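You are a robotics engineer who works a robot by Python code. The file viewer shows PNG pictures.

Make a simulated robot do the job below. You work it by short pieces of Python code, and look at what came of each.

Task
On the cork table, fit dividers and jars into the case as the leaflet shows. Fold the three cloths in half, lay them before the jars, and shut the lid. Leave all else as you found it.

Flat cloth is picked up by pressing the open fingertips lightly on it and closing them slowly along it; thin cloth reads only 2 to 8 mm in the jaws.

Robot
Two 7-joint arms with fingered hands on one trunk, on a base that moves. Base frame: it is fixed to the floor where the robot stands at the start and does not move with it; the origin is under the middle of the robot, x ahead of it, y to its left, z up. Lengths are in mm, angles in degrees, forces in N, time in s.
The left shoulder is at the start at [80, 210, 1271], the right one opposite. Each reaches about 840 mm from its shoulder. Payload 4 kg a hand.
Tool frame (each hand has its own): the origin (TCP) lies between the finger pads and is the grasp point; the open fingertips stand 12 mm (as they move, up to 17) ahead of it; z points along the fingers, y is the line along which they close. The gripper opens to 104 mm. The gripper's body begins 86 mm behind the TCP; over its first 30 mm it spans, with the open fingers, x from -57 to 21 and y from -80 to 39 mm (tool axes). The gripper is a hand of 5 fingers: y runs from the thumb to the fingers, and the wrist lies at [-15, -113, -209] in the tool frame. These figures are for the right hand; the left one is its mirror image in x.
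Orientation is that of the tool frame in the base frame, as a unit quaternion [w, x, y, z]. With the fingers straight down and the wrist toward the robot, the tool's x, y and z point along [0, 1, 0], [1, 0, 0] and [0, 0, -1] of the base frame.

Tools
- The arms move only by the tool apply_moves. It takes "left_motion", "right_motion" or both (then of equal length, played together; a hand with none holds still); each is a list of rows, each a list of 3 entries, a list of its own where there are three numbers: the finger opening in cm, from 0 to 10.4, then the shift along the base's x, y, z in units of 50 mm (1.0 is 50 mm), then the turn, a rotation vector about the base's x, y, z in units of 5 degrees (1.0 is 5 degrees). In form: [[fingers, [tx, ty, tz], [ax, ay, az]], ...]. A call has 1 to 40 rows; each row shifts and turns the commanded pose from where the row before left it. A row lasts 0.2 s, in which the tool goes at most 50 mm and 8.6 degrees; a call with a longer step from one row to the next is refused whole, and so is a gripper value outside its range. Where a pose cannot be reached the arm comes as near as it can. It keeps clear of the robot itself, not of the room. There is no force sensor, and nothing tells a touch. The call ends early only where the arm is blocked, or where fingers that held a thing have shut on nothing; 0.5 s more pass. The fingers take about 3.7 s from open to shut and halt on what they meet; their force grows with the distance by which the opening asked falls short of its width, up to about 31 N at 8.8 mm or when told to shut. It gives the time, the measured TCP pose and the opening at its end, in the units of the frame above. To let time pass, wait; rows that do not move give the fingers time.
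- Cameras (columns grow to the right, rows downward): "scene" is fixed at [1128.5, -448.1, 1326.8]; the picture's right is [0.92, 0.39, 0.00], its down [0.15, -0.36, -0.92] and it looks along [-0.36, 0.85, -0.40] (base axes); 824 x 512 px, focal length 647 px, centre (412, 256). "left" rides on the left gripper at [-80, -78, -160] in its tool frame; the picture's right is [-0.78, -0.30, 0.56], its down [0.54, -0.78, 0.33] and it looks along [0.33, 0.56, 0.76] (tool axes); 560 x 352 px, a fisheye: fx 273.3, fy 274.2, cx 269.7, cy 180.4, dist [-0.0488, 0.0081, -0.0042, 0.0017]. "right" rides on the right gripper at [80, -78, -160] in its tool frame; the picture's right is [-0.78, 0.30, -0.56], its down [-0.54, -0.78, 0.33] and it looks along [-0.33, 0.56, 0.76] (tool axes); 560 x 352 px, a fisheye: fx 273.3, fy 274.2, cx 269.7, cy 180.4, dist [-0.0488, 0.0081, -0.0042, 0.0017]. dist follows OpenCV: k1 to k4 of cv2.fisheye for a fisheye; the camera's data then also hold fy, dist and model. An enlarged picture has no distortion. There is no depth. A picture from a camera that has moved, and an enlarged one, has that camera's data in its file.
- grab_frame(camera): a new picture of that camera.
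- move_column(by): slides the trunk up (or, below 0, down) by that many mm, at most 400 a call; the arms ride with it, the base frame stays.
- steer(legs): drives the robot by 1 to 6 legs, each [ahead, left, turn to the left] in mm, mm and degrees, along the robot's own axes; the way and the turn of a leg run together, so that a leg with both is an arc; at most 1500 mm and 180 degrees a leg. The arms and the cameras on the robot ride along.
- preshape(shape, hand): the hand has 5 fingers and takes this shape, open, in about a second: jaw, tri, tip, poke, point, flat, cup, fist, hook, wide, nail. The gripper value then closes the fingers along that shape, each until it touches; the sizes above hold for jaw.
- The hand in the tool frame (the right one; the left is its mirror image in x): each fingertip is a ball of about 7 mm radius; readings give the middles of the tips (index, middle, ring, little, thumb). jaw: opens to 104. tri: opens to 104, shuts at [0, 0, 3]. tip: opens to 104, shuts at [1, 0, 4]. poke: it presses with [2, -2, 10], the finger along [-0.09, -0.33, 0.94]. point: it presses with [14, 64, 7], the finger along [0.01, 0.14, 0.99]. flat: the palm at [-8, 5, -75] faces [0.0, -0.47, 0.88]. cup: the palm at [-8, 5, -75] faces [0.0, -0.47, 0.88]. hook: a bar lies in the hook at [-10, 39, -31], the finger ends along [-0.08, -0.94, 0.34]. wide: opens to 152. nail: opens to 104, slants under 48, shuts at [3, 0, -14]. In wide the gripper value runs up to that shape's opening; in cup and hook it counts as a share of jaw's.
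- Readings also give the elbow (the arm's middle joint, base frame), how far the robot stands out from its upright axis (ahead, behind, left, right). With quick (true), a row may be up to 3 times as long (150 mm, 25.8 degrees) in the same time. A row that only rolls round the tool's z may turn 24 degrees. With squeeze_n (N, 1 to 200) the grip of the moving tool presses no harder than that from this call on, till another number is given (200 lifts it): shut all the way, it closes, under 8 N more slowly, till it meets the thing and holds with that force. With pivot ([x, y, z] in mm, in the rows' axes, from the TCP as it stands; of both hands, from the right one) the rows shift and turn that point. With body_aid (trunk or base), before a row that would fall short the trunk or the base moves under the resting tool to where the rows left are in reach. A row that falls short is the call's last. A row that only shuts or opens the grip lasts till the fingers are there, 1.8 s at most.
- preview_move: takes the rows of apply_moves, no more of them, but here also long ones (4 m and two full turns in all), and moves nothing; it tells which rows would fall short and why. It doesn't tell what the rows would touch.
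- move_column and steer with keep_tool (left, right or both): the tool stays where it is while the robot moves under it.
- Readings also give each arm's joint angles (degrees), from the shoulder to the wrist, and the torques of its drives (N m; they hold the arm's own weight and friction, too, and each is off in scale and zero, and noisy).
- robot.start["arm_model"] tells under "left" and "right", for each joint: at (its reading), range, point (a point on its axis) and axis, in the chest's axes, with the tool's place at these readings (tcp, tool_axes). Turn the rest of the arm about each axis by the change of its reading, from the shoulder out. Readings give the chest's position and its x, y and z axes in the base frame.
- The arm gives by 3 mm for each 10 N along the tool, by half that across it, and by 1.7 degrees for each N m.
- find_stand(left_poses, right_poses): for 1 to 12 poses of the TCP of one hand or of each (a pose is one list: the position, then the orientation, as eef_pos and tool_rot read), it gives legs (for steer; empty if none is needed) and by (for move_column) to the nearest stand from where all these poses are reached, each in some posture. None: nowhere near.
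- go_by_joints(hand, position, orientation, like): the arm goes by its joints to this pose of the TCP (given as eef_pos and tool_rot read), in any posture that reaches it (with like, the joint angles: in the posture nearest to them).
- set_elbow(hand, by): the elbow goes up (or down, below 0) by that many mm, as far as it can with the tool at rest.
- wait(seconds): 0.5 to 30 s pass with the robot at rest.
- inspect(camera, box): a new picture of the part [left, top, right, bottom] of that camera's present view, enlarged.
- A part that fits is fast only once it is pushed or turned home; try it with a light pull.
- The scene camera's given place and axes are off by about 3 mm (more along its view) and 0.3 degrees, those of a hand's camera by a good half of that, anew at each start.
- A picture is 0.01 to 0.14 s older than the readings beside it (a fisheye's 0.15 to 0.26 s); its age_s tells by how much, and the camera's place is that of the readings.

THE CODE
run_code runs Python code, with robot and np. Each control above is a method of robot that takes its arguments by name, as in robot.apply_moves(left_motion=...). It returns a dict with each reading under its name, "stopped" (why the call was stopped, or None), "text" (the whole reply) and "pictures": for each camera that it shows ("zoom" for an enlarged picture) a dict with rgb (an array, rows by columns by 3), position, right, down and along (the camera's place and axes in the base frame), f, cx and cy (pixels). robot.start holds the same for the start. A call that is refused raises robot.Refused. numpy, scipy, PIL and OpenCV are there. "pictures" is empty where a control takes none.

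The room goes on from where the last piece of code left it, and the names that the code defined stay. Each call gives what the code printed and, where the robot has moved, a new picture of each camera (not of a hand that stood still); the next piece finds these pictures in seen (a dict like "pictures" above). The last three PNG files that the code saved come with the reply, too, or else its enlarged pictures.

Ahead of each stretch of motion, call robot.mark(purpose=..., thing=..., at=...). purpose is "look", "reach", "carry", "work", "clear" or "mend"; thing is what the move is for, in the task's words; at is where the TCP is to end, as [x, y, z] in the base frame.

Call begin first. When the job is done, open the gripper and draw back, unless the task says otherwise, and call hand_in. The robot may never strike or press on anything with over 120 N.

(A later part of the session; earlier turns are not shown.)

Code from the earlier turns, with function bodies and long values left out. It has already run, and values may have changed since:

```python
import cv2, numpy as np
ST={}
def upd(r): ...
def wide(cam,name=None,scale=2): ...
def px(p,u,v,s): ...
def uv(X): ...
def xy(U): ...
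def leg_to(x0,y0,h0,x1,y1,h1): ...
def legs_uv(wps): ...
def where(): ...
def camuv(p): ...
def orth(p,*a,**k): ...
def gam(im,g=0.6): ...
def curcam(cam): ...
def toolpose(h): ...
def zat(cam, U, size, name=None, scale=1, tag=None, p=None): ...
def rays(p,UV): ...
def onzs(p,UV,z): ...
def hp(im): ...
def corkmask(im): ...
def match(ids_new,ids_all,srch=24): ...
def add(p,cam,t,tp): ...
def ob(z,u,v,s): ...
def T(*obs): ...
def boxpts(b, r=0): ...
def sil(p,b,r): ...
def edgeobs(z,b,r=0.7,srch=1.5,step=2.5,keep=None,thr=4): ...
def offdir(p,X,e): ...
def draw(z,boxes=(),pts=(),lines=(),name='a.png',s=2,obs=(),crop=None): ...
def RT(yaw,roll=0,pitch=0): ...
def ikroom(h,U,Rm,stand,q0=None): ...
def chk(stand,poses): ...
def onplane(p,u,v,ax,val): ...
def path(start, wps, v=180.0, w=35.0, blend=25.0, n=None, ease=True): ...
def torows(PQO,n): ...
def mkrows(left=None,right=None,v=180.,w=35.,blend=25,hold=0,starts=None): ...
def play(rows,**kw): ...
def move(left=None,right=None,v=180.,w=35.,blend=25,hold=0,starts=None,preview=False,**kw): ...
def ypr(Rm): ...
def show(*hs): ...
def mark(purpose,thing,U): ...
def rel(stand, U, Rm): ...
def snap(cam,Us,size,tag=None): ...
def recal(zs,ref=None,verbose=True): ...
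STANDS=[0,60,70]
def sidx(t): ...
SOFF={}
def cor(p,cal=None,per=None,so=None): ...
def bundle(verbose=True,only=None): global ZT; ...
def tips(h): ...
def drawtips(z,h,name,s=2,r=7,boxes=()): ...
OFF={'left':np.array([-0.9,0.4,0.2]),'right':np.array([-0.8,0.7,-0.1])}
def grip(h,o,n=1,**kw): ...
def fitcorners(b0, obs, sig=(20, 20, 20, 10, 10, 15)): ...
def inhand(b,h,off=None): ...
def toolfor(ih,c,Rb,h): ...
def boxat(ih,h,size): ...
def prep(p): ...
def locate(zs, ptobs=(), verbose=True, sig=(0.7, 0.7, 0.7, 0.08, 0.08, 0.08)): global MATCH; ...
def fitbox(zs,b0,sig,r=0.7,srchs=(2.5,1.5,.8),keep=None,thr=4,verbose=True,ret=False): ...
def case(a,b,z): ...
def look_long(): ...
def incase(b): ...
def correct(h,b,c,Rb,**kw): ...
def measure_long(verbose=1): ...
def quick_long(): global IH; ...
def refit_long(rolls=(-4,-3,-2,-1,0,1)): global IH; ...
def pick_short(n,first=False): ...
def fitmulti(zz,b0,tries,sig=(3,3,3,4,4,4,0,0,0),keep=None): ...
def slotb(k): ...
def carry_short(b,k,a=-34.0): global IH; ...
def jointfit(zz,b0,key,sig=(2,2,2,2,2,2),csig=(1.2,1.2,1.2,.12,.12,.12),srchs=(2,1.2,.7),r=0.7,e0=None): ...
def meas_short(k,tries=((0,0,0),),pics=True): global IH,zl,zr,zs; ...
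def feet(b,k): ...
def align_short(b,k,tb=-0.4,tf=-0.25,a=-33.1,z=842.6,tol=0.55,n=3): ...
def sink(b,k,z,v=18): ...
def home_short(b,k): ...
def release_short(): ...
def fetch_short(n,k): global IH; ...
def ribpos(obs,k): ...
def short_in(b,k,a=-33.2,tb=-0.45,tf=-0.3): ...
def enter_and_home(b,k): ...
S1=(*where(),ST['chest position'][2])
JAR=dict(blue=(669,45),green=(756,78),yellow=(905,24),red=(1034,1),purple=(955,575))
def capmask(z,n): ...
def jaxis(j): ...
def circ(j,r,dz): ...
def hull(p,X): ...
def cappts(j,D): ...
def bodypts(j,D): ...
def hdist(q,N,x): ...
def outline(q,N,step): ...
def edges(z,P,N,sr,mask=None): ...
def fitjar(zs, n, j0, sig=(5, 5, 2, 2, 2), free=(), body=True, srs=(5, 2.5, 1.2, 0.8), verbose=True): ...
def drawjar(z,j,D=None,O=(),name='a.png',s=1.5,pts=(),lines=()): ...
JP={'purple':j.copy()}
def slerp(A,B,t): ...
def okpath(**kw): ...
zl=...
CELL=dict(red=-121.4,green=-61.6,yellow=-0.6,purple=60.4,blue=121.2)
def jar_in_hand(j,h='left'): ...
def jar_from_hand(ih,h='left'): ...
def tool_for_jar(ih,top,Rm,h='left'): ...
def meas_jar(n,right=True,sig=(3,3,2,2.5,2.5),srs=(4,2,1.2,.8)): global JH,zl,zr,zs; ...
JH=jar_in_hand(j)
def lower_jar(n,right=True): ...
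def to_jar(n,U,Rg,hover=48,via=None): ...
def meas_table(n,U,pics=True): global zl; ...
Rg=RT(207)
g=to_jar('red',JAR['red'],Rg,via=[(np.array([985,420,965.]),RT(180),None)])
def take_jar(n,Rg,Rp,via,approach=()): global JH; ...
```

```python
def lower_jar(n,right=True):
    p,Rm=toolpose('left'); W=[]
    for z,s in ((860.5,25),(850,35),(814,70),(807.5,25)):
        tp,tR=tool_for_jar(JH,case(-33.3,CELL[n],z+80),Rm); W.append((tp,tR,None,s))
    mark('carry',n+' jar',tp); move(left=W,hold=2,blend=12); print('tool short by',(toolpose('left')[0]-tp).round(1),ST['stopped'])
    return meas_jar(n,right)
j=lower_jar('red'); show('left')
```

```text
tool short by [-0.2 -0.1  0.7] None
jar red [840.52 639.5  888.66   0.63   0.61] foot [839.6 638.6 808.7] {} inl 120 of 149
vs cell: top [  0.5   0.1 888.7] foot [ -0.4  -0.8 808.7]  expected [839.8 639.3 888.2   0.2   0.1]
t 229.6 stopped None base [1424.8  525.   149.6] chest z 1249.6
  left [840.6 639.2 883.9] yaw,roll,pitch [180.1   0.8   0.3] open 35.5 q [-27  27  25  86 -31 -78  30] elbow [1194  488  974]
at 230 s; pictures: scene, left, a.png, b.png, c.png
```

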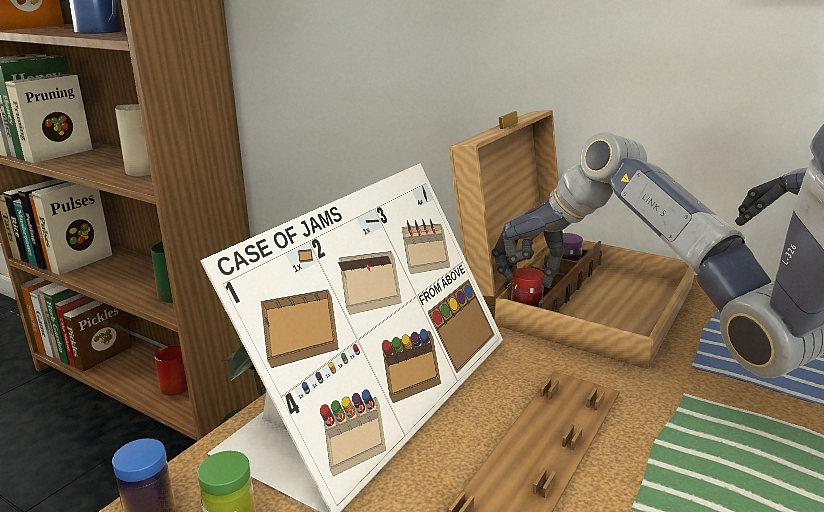

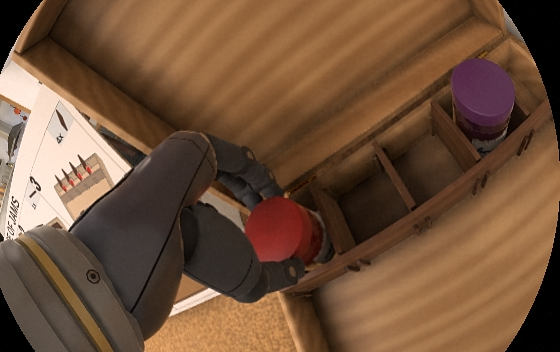

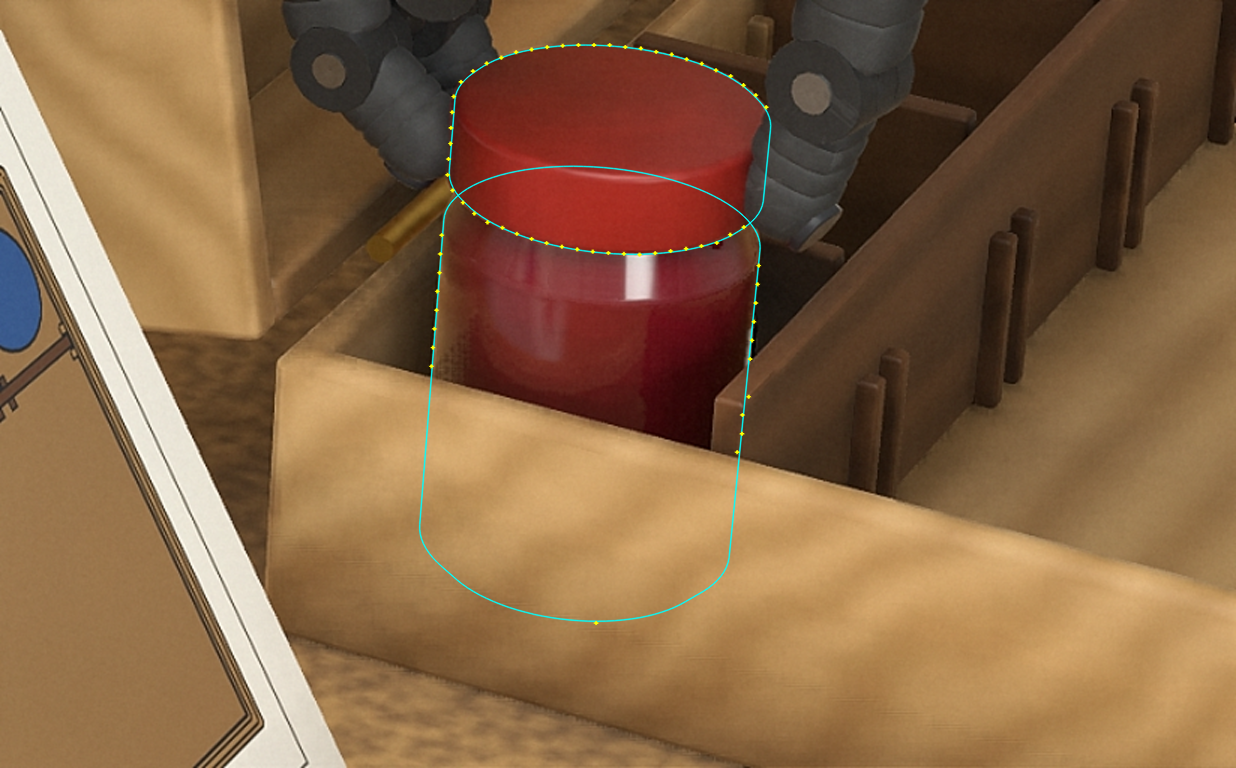

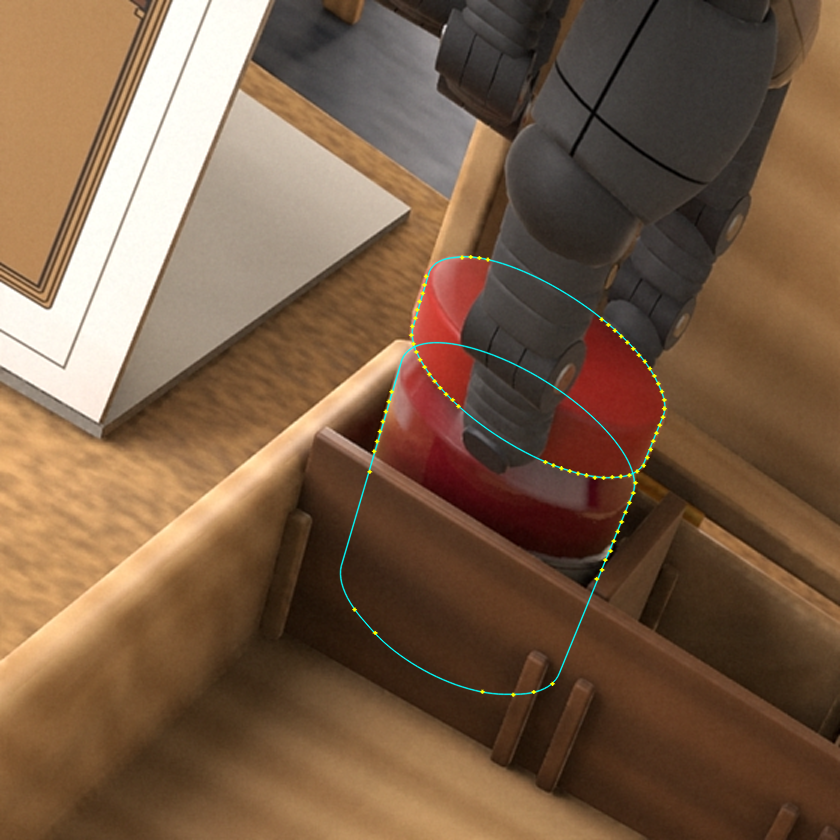

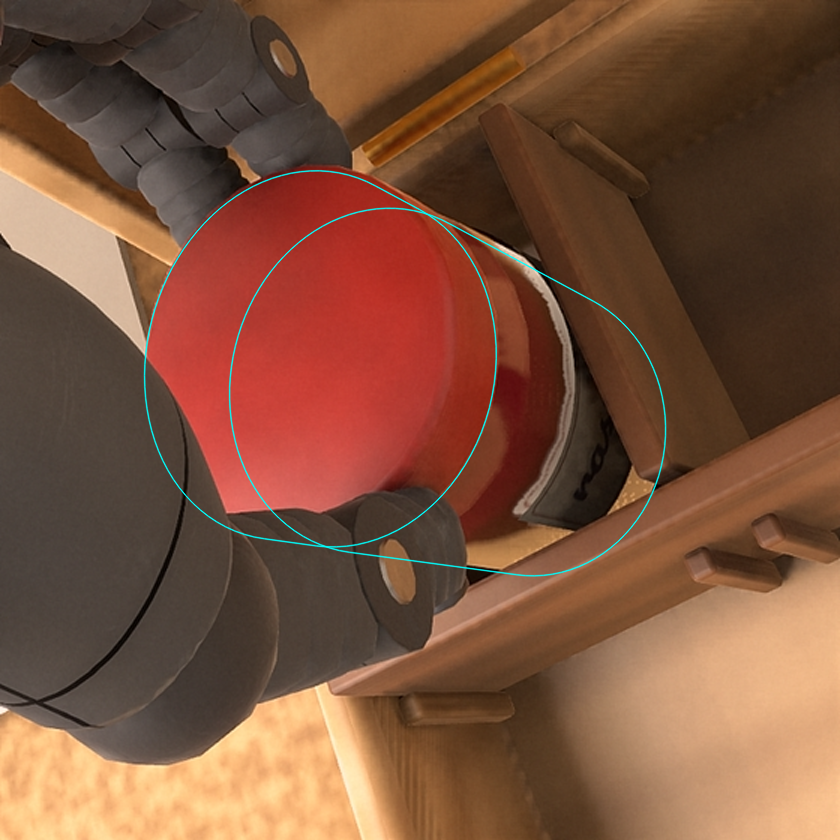

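```python
def let_go():
    p,Rm=toolpose('left'); mark('clear','jar',p+[0,0,40])
    grip('left',60,1)
    if ST['left_opening']<52: grip('left',60,1)
    return toolpose('left')
p,Rm=let_go()
g=np.r_[JP['yellow'][:2],876.6]-OFF['left']; Rg=RT(205)
app=[(p+[0,0,22],None,62,80),(p+[36,-6,54],None,None),(np.array([905,480,955.]),RT(186),None),(g+[0,70,68],RT(203),68),(g+[0,0,46],Rg,68,150)]
assert okpath(left=app+[(g,None,None,60)],v=235,w=40)
j=take_jar('yellow',Rg,RT(170),[(np.array([905,120,972.]),RT(201),None),(np.array([885,560,990.]),RT(178),None)],approach=app)
```

```text
grasp err [ 0.2 -0.6 -0.4]
37.2 [[-8.6, 25.8, 4.4], [9.7, 27.1, 3.6], [24.2, -6.9, -60.4], [35.3, -8.3, -66.6], [-0.8, -29.0, 2.3]]
(array([ 0.03, -0.12, -4.5 ]), array([ 0.,  0., -1.]))
t 244.1 stopped None base [1424.8  525.   149.6] chest z 1250.5
  left [840.1 758.8 942.6] yaw,roll,pitch [170.3  -0.1  -0.1] open 35.5 q [-30  44  20  71 -33 -80  28] elbow [1162  554 1020]
jar yellow [839.5  759.01 945.89  -0.33  -0.39] foot [840.  759.6 865.9] {} inl 131 of 191
vs cell: top [  0.3  -1.2 945.9] foot [  0.8  -0.7 865.9]  expected [838.9 759.9 946.8  -0.2  -0.1]
at 244 s; pictures: scene, left, a.png, b.png, c.png
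```

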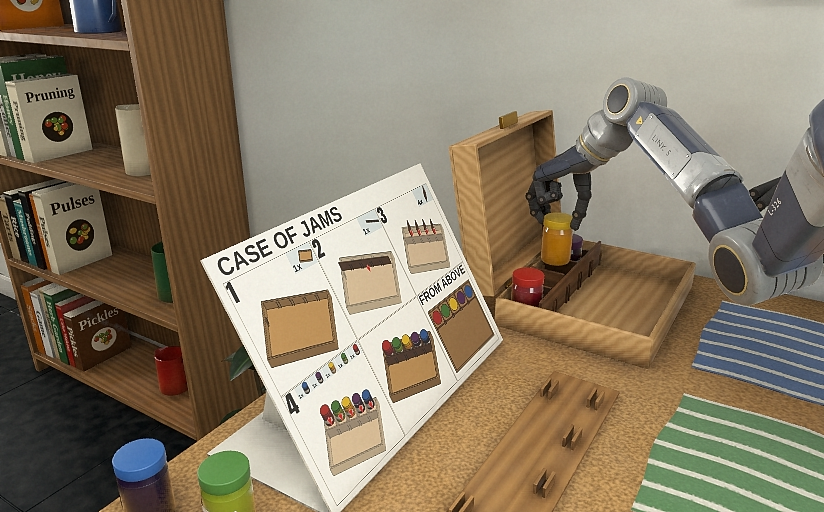

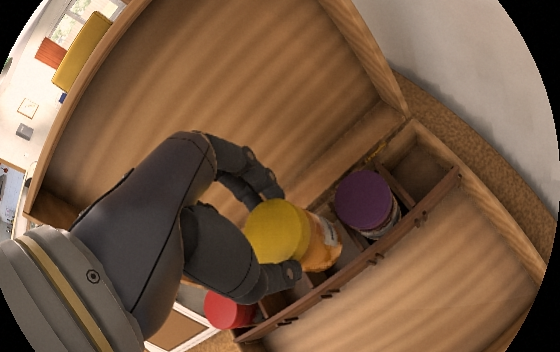

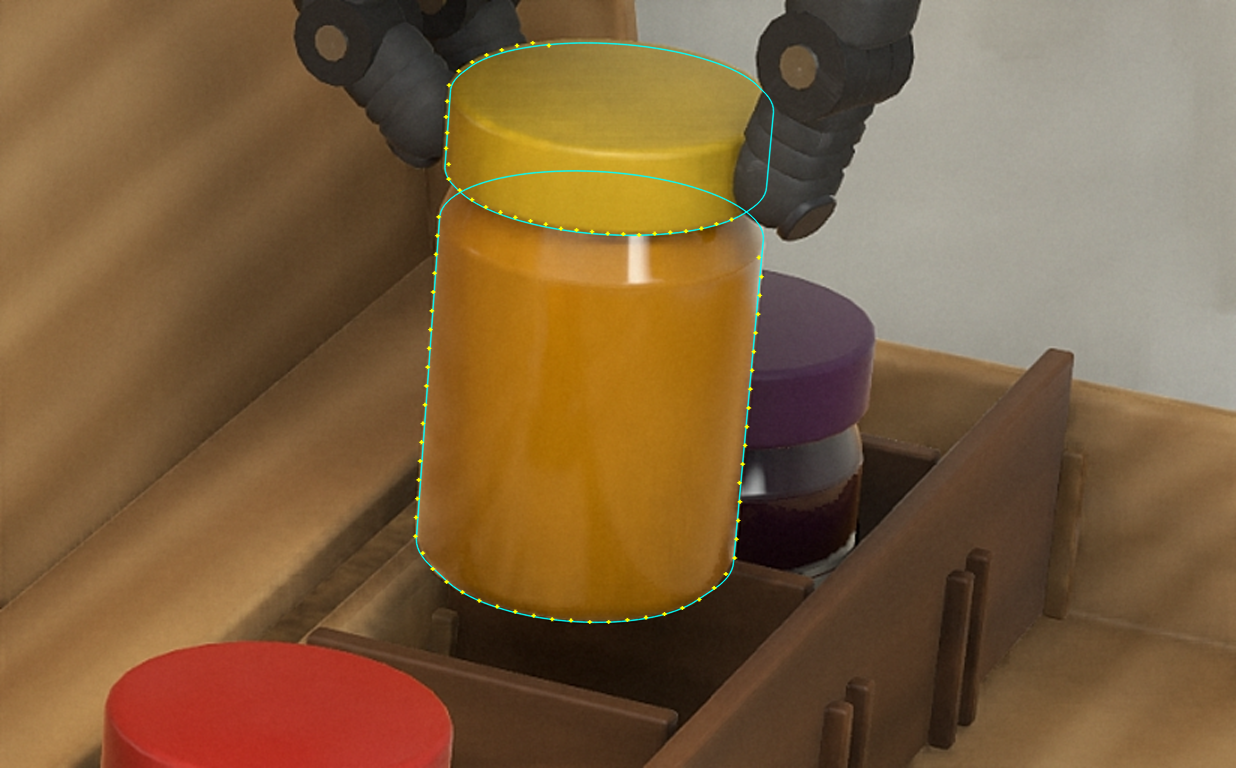

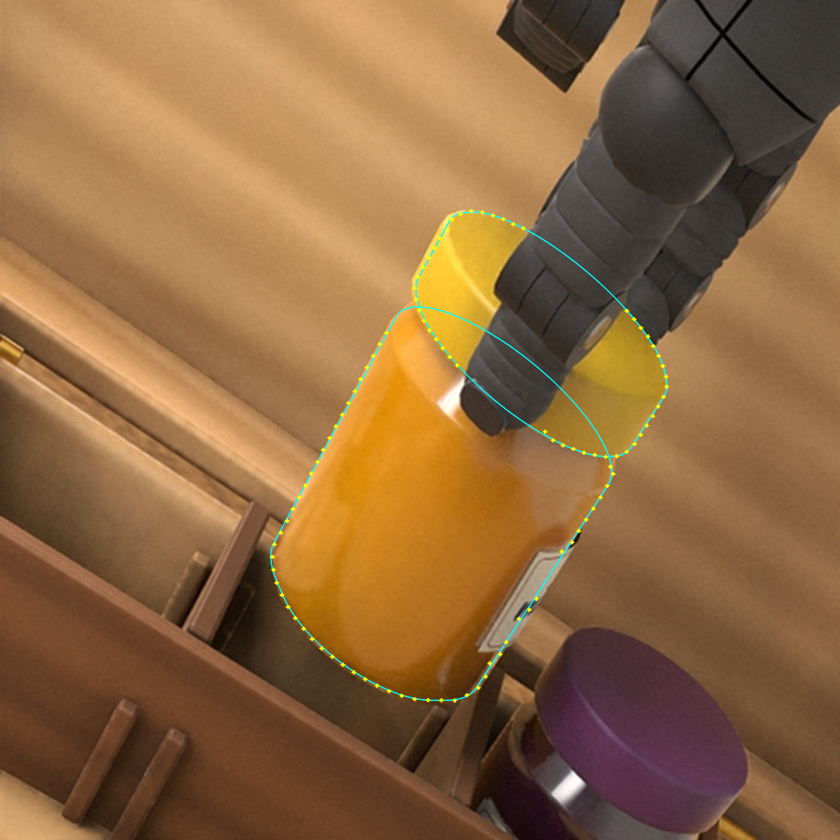

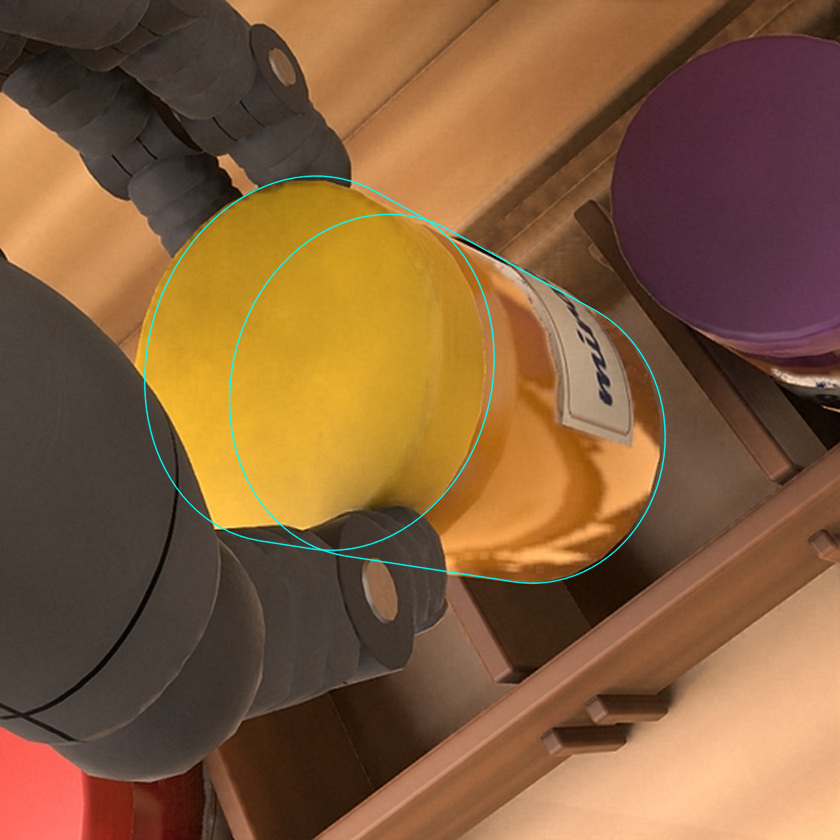

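```python
j=lower_jar('yellow'); show('left')
```

```text
tool short by [ 0.3  0.4 -0. ] None
jar yellow [840.03 758.88 888.81   0.01  -0.14] foot [840.  759.1 808.8] {} inl 94 of 130
vs cell: top [  0.9  -1.3 888.8] foot [  0.8  -1.1 808.8]  expected [839.4 760.7 887.5  -0.2   0.3]
t 246.2 stopped None base [1424.8  525.   149.6] chest z 1250.5
  left [840.  760.4 884.2] yaw,roll,pitch [170.3   0.6  -0. ] open 35.5 q [-30  40  20  66 -33 -72  33] elbow [1170  539 1008]
at 246 s; pictures: scene, left, a.png, b.png, c.png
```

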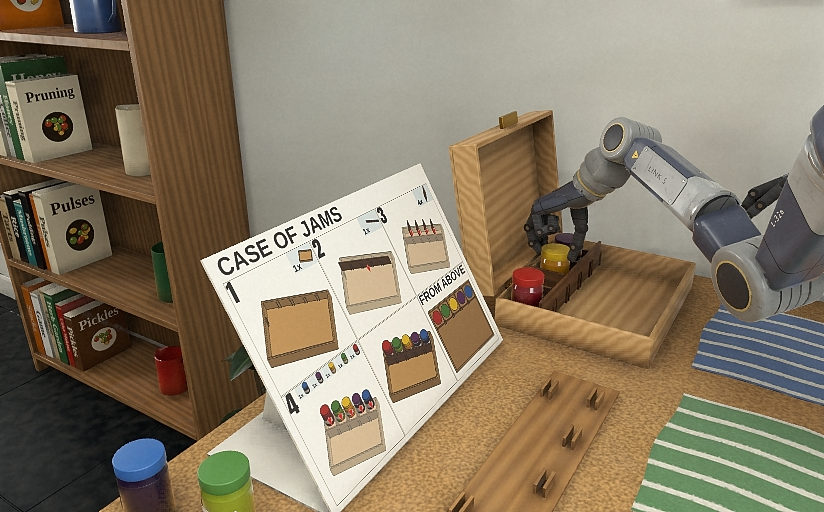

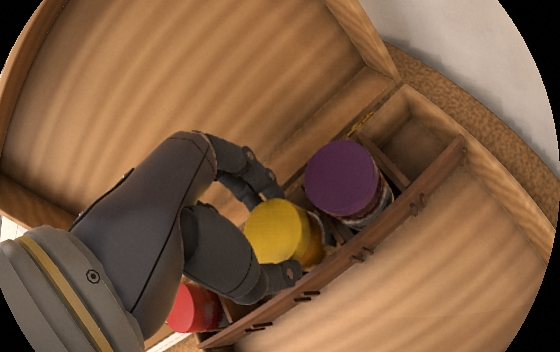

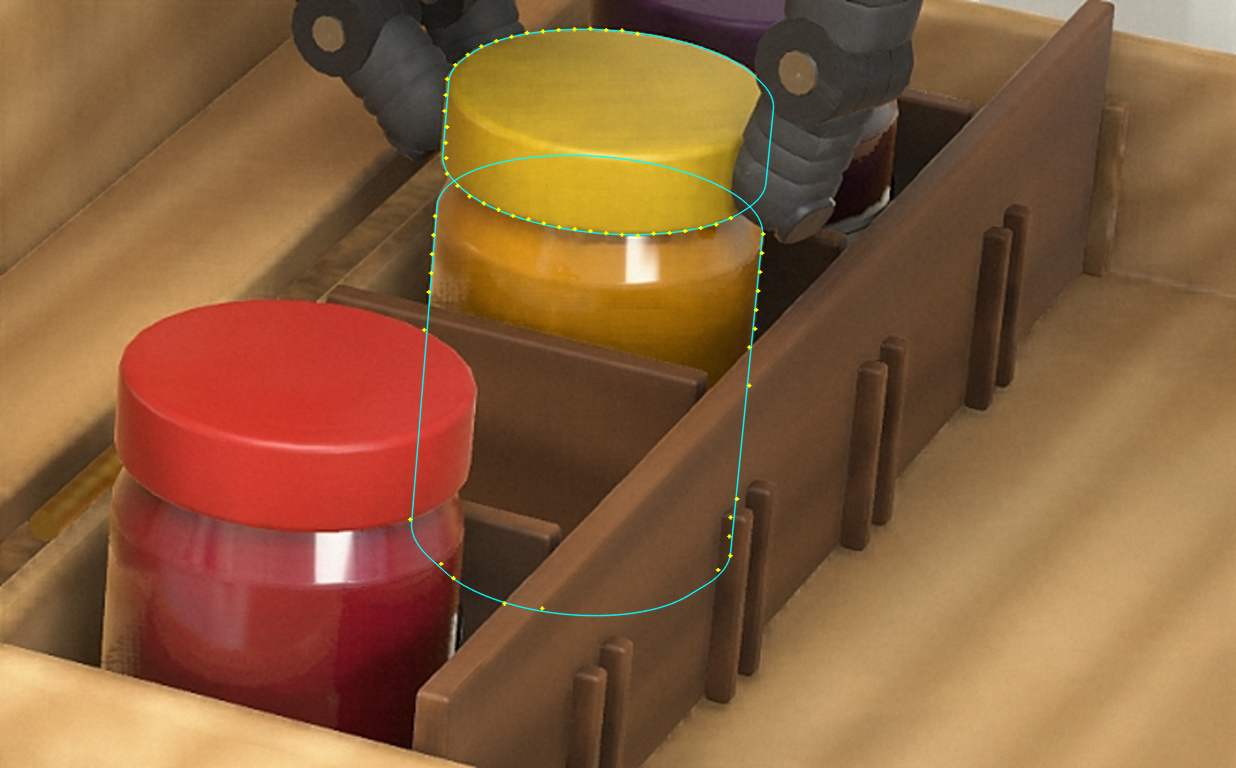

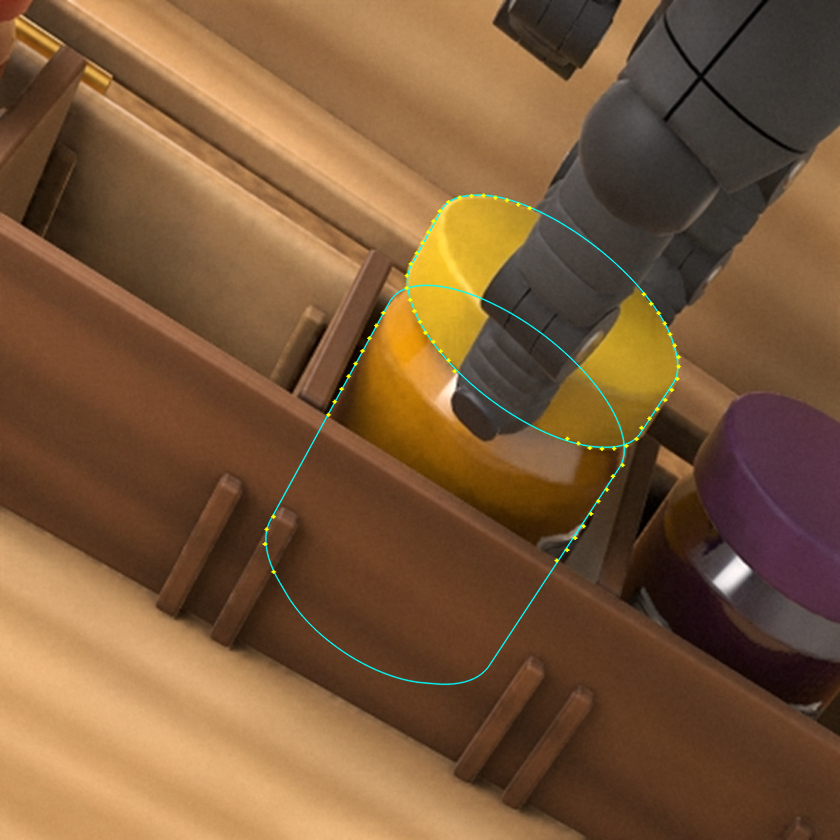

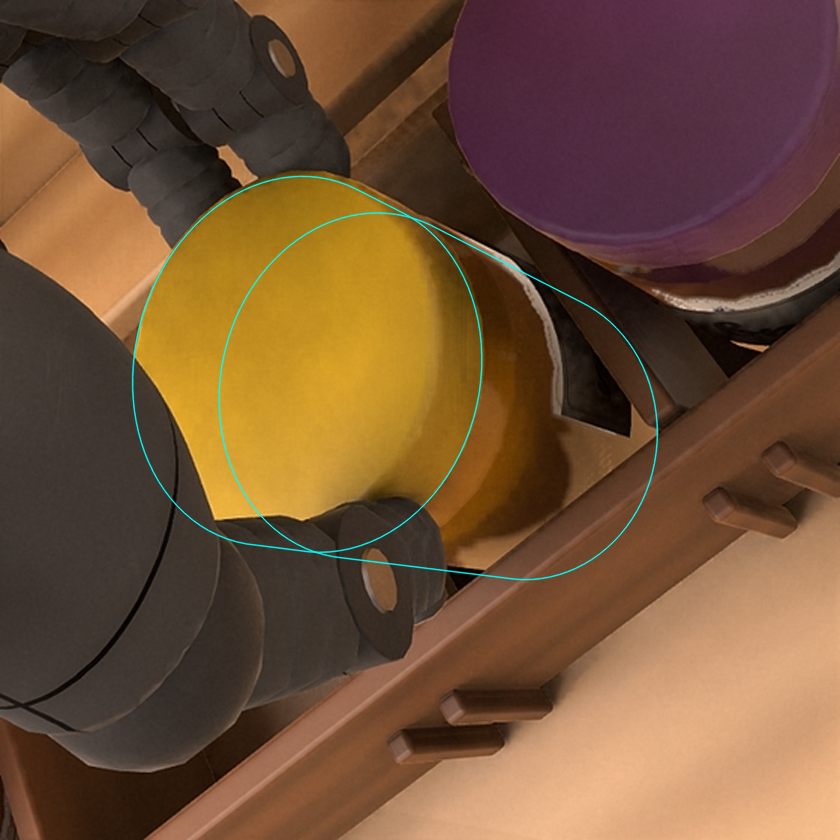

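```python
def take_jar(n,Rg,Rp,via,approach=(),carry=True):
    global JH
    g=np.r_[JP[n][:2],876.6]-OFF['left']
    mark('reach',n+' jar',g)
    move(left=list(approach)+[(g+[0,0,22],Rg,68,90),(g,None,None,60)],v=235,w=40,hold=1); err=toolpose('left')[0]-g; print('grasp err',err.round(1))
    if np.abs(err).max()>2.5 or ST['stopped']: return None
    grip('left',28,1); print(ST['left_opening'],ST['left_fingertips'])
    if ST['left_opening']>42: grip('left',28,1); print(ST['left_opening'])
    if not 31<ST['left_opening']<42: return None
    p,Rm=toolpose('left'); JH=jar_in_hand(JP[n]); print(JH)
    JH=(np.array([-0.2,0.2,JH[0][2]+0.5]) if abs(Rm[2,0])<.05 else JH[0],JH[1])
    if not carry: return True
    tp,tR=tool_for_jar(JH,case(-33.3,CELL[n],858.2+8+80),Rp)
    wp=[(p+[0,0,15],None,None,55),(p+[4,0,65],None,None,150)]+via+[(tp+[14,-14,48],tR,None),(tp+[0,0,30],None,None,90),(tp,None,None,55)]
    mark('carry',n+' jar',tp)
    if not okpath(left=wp,v=220,w=38): return None
    move(left=wp,v=220,w=38,hold=3); show('left'); return meas_jar(n)
JP['green'][:2]=[759.3,78.2]
g=np.r_[JP['green'][:2],876.6]-OFF['left']; Rg=RT(189)
p,Rm=toolpose('left')
app=[(p+[0,0,22],None,62,80),(p+[30,-18,58],None,None),(np.array([895,520,955.]),RT(180),None),(np.array([885,170,952.]),RT(188),68),(np.array([835,85,946.]),Rg,68),(g+[4,0,52],Rg,68,170)]
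assert okpath(left=app+[(g,None,None,60)],v=235,w=40)
let_go()
j=take_jar('green',Rg,RT(175),[(np.array([845,88,972.]),None,None),(np.array([892,210,985.]),RT(187),None),(np.array([888,590,996.]),RT(178),None)],approach=app)
```

```text
grasp err [ 0.1  0.3 -0.6]
35.7 [[-8.8, 27.2, 4.6], [8.6, 27.7, 4.0], [24.5, -7.6, -61.6], [35.1, -8.0, -68.0], [-0.1, -29.1, 3.2]]
(array([ 0.5 ,  0.14, -5.  ]), array([ 0.,  0., -1.]))
t 261.3 stopped None base [1424.8  525.   149.6] chest z 1250.3
  left [841.  699.2 941.8] yaw,roll,pitch [174.7  -0.3   0. ] open 35.5 q [-30  38  24  82 -33 -83  25] elbow [1175  533 1001]
jar green [840.05 698.3  946.66  -0.28  -0.9 ] foot [840.4 699.6 866.7] {} inl 129 of 200
vs cell: top [  0.5  -0.9 946.7] foot [  0.9   0.3 866.7]  expected [839.9 699.7 946.5  -0.1  -0.4]
at 261 s; pictures: scene, left, a.png, b.png, c.png
```

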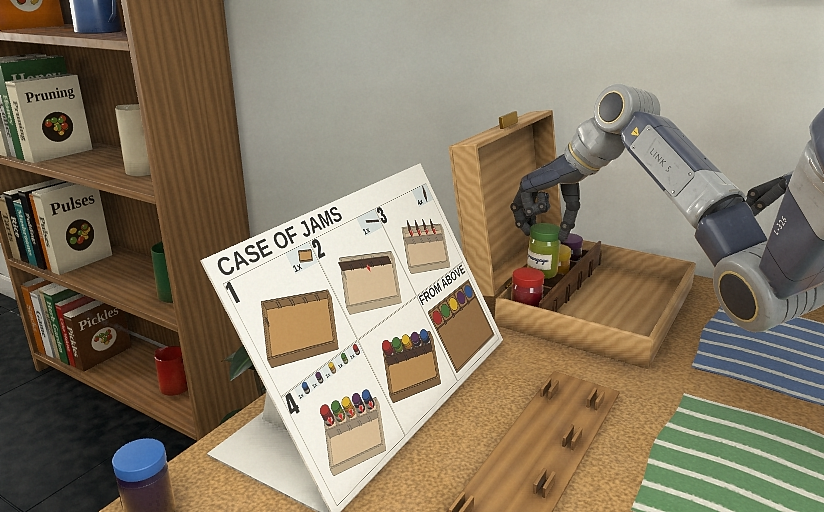

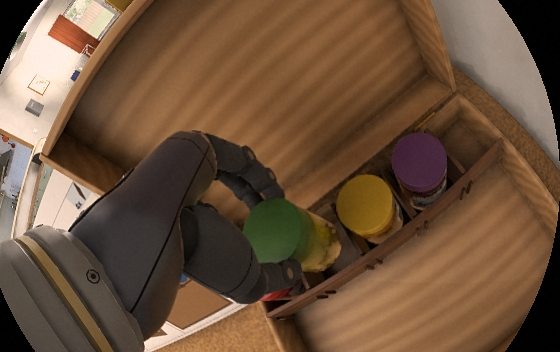

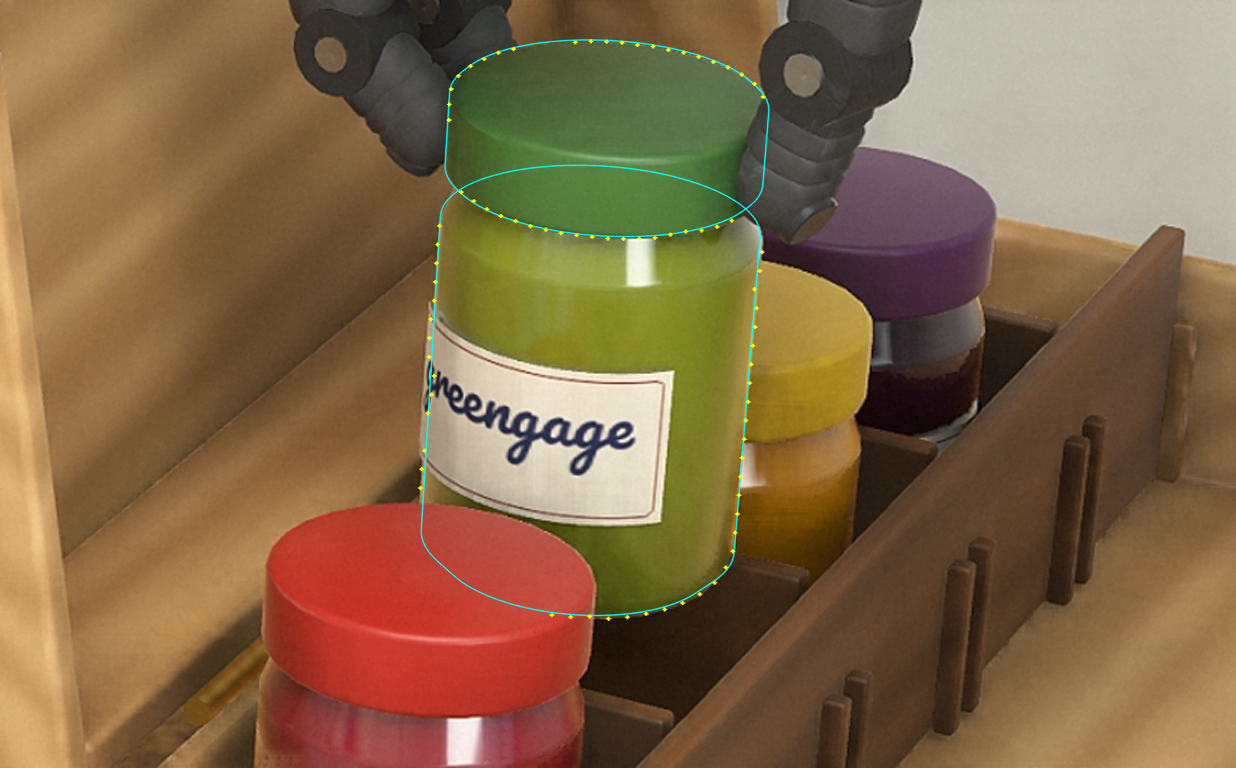

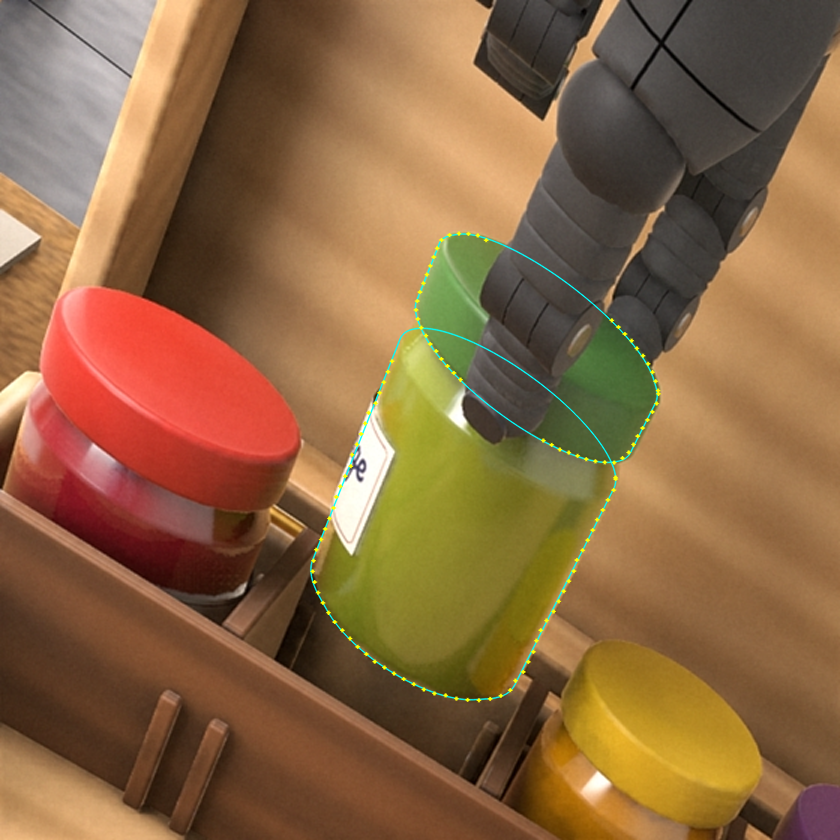

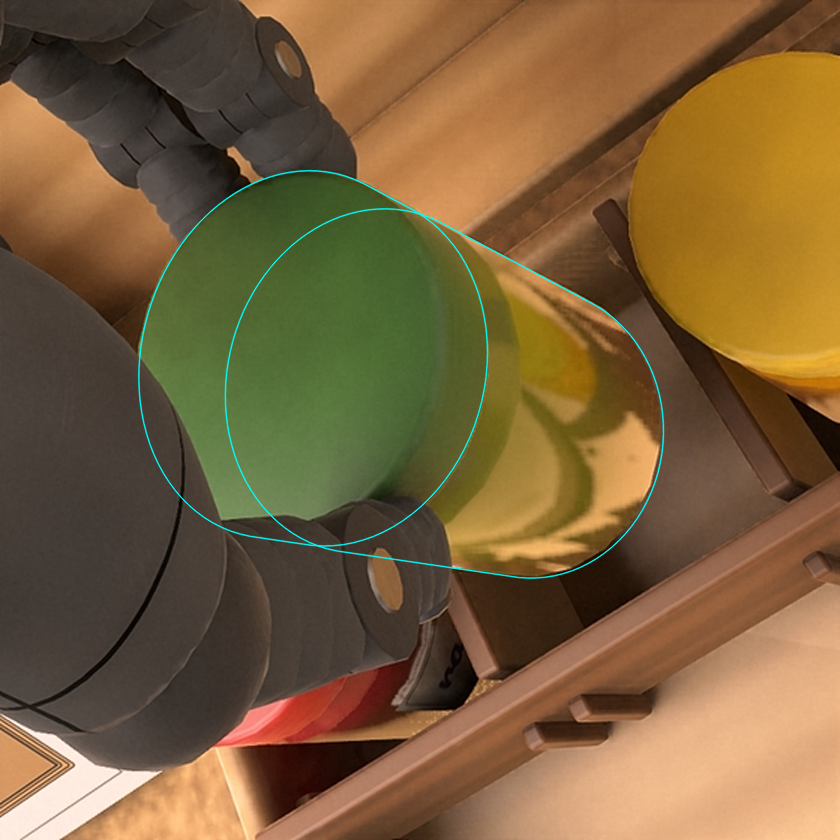

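```python
j=lower_jar('green'); show('left')
gb=np.r_[JP['blue'][:2],876.6]; Rb_=RT(186,-12)
p_,R_=gb,Rb_
print('camera corners',[(p_+R_@np.array(c)).round() for c in ([-100,-100,-160],[-100,-70,-160],[-105,-70,-145],[-80,-78,-160])])
for st in ((1422,400,149.6,1250),(1422,350,149.6,1250),(1422,310,149.6,1250),(1422,350,140,1250)):
    chk(st,[('pick','left',gb,Rb_),('over','left',gb+[0,0,70],Rb_)])
for st in (S1,(1425,560,149.6,1250)):
    chk(st,[('in','left',case(-33.3,121.2,885),RT(180,-12)),('over','left',case(-33.3,121.2,990),RT(180,-12))])
```

```text
tool short by [-0.6 -0.2  1. ] None
jar green [839.69 698.18 888.76   0.14  -0.49] foot [839.5 698.9 808.8] {} inl 96 of 116
vs cell: top [  0.1  -1.  888.8] foot [ -0.1  -0.3 808.8]  expected [839.  699.  888.5   0.2  -0.1]
t 263.4 stopped None base [1424.8  525.   149.6] chest z 1250.3
  left [839.8 699.8 883.6] yaw,roll,pitch [174.8   0.5   0.4] open 35.7 q [-30  33  24  77 -32 -74  30] elbow [1186  514  988]
camera corners [array([ 765.,  119., 1054.]), array([ 735.,  116., 1054.]), array([ 734.,  124., 1040.]), array([ 745.,   98., 1050.])]
stand (1422, 400, 149.6, 1250)
  pick     left   [ 55  54  15  37  17 -63 -31] err 0.0 0.0 elbow [1038  169 1057] wrist [ 791   -1 1078]
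  over     left   [ 54  57  15  46  14 -73 -26] err 0.0 0.0 elbow [1028  167 1070] wrist [ 791   -1 1148]
stand (1422, 350, 149.6, 1250)
  pick     left   [ 49  48  15  47  15 -65 -24] err 0.0 0.0 elbow [1049  148 1036] wrist [ 791   -1 1078]
  over     left   [ 48  52  15  54  12 -75 -20] err 0.0 0.0 elbow [1035  146 1051] wrist [ 791   -1 1148]
stand (1422, 310, 149.6, 1250)
  pick     left   [ 44  45  15  53  13 -65 -19] err 0.0 0.0 elbow [1057  129 1024] wrist [ 791   -1 1078]
  over     left   [ 44  49  14  60  11 -76 -16] err 0.0 0.0 elbow [1041  126 1039] wrist [ 791   -1 1148]
stand (1422, 350, 140, 1250)
  pick     left   [ 61  47  18  49  15 -68 -29] err 0.0 0.0 elbow [1033  172 1033] wrist [ 791   -1 1078]
  over     left   [ 61  51  18  56  13 -78 -25] err 0.0 0.0 elbow [1018  169 1048] wrist [ 791   -1 1148]
stand (np.float64(1424.782676627138), np.float64(524.9866420997853), np.float64(149.60000000000002), 1249.8)
  in       left   [-24  54  -3  37 -25 -63  67] err 0.0 0.0 elbow [1117  574 1060] wrist [ 952  824 1087]
  over     left   [-25  60  -2  47 -23 -77  59] err 0.0 0.0 elbow [1108  590 1085] wrist [ 952  824 1192]
stand (1425, 560, 149.6, 1250)
  in       left   [-23  47  -1  49 -24 -66  61] err 0.0 0.0 elbow [1127  586 1033] wrist [ 952  824 1087]
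  over     left   [-23  55   0  57 -23 -81  55] err 0.0 0.0 elbow [1113  607 1060] wrist [ 952  824 1192]
at 263 s; pictures: scene, left, a.png, b.png, c.png
```

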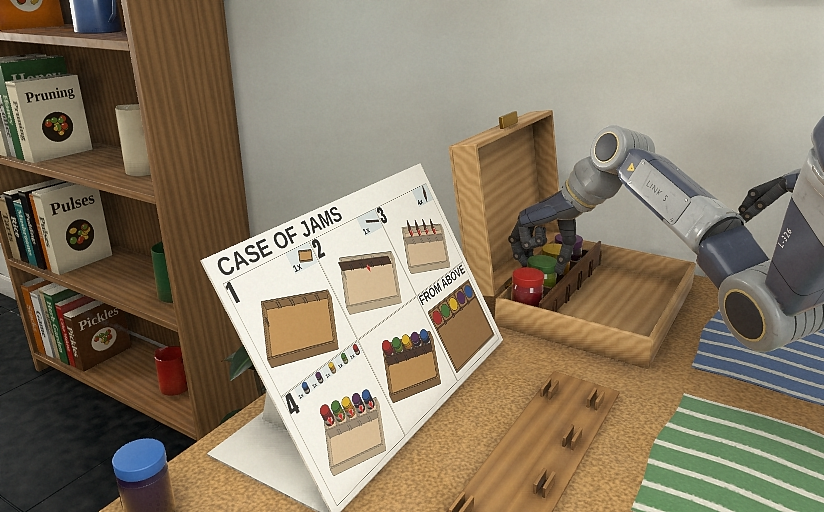

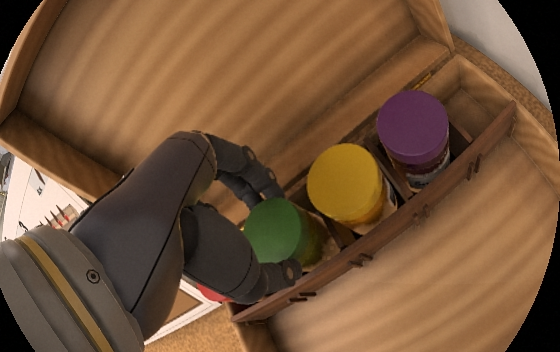

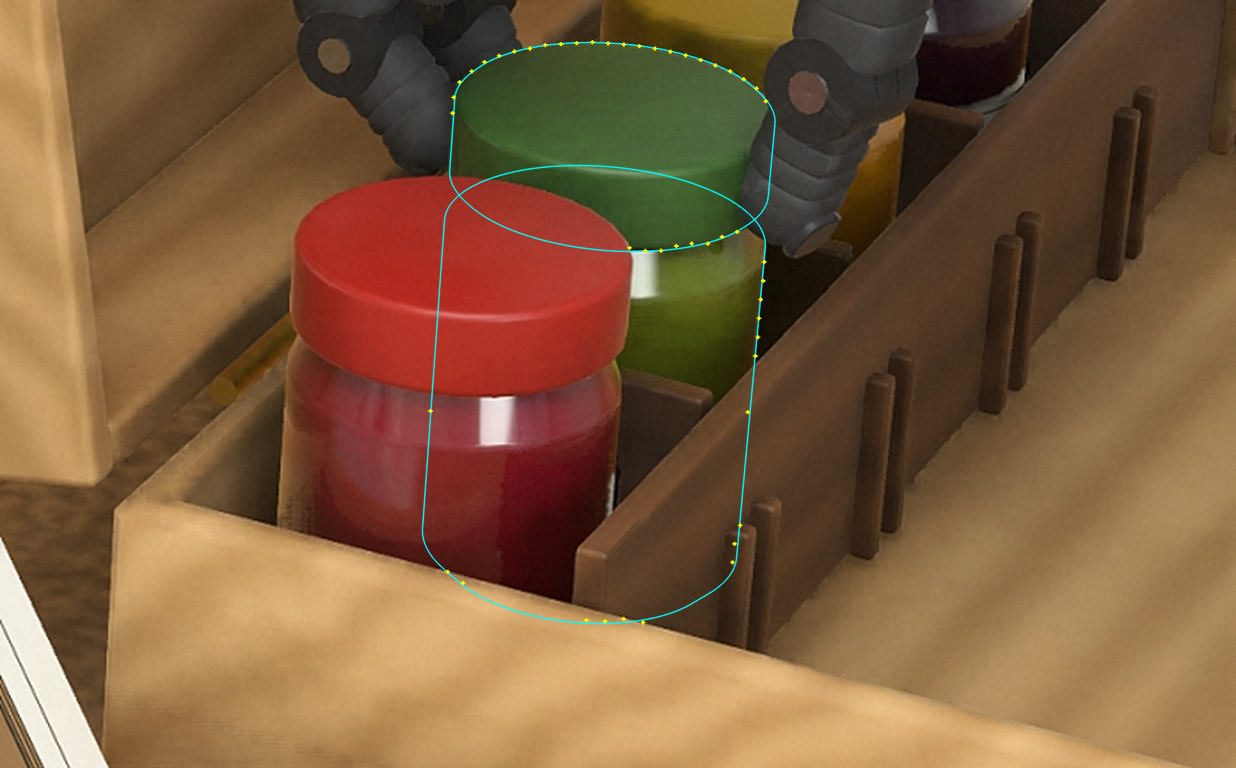

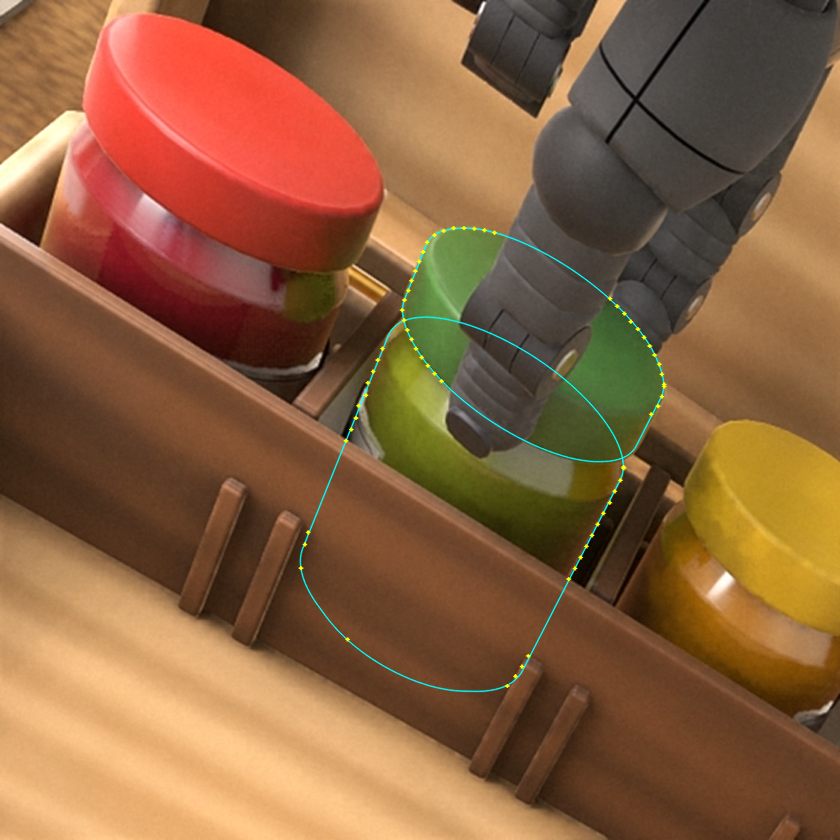

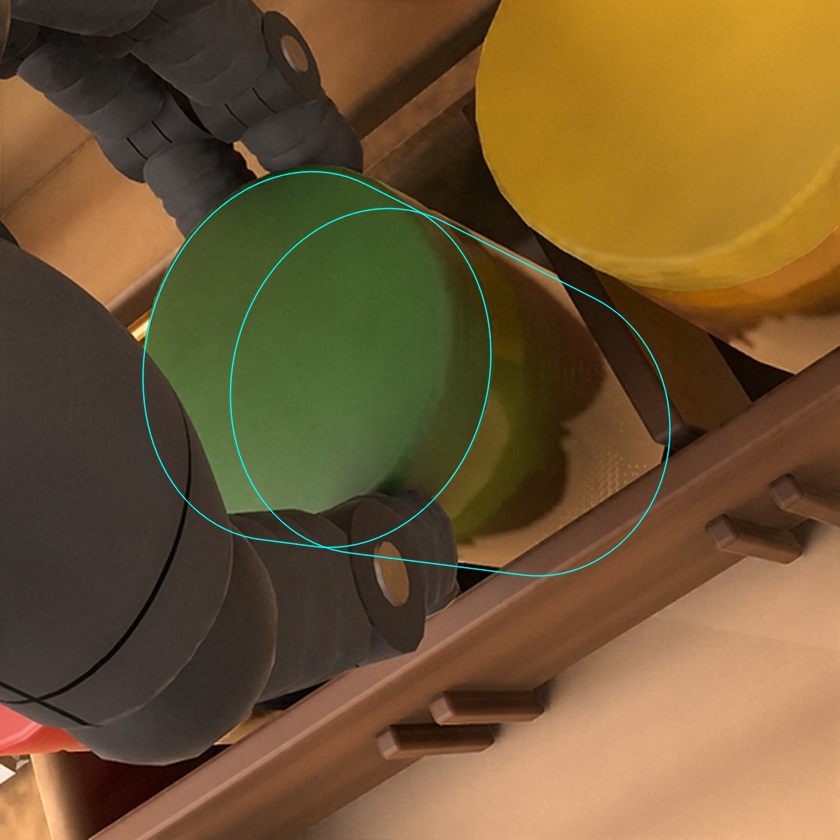

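```python
print(STANDS,SOFF)
p,Rm=let_go()
g=np.r_[JP['blue'][:2],876.6]-OFF['left']; Rg=RT(186,-12)
mark('reach','blue jar',g)
wp=[(p+[0,0,22],None,62,80),(p+[34,-14,58],None,None),(np.array([895,520,955.]),RT(182,-6),68)]
move(left=wp,v=235,w=40)
r=robot.steer(legs=legs_uv([(1423,360,149.6)])); upd(r); print(r['stopped']); show('left'); show('right')
wp=[(np.array([888,150,952.]),RT(186,-10),68),(np.array([830,52,946.]),Rg,68),(g+[10,-2,60],None,None),(g+[0,0,46],None,None,120)]
if not r['stopped'] and okpath(left=wp,v=235,w=40):
    move(left=wp,v=235,w=40,hold=3); show('left')
    jb=meas_table('blue',JP['blue'][:2])
    zs=snap('scene',[g+[0,0,20]],160); drawjar(zs[0],JP['blue'],name='b.png',pts=tips('left')+OFF['left'])
```

```text
[0, 60, 70] {0: array([ 0.12, -0.06,  0.  , -0.01, -0.  ,  0.  ]), 1: array([ 0.22, -0.13, -0.01,  0.01,  0.  ,  0.  ]), 2: array([-0.38,  0.15,  0.01,  0.  ,  0.02, -0.  ])}
None
t 269.2 stopped None base [1426.1  361.1  149.5] chest z 1250.3
  left [892.5 355.8 954.8] yaw,roll,pitch [182.   -5.9  -0.1] open 68.0 q [-23  15  34 118 -16 -92  16] elbow [1222  275  956]
t 269.2 stopped None base [1426.1  361.1  149.5] chest z 1250.3
  right [1164.7  651.7  960.3] yaw,roll,pitch [169.6   0.2  15.1] open 103.7 q [ -6 -17  -1 136  11 -68 -13] elbow [1561  535  970]
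t 272.9 stopped None base [1426.1  361.1  149.5] chest z 1250.5
  left [672.9  44.4 922.6] yaw,roll,pitch [185.9 -11.6   0. ] open 68.0 q [ 38  55  43  53  -4 -73 -33] elbow [1011  201 1068]
jar blue [671.17  43.5  880.8   -0.    -0.  ] foot [671.2  43.5 800.8] {} inl 38 of 72
at 273 s; pictures: scene, right, left, a.png, b.png
```

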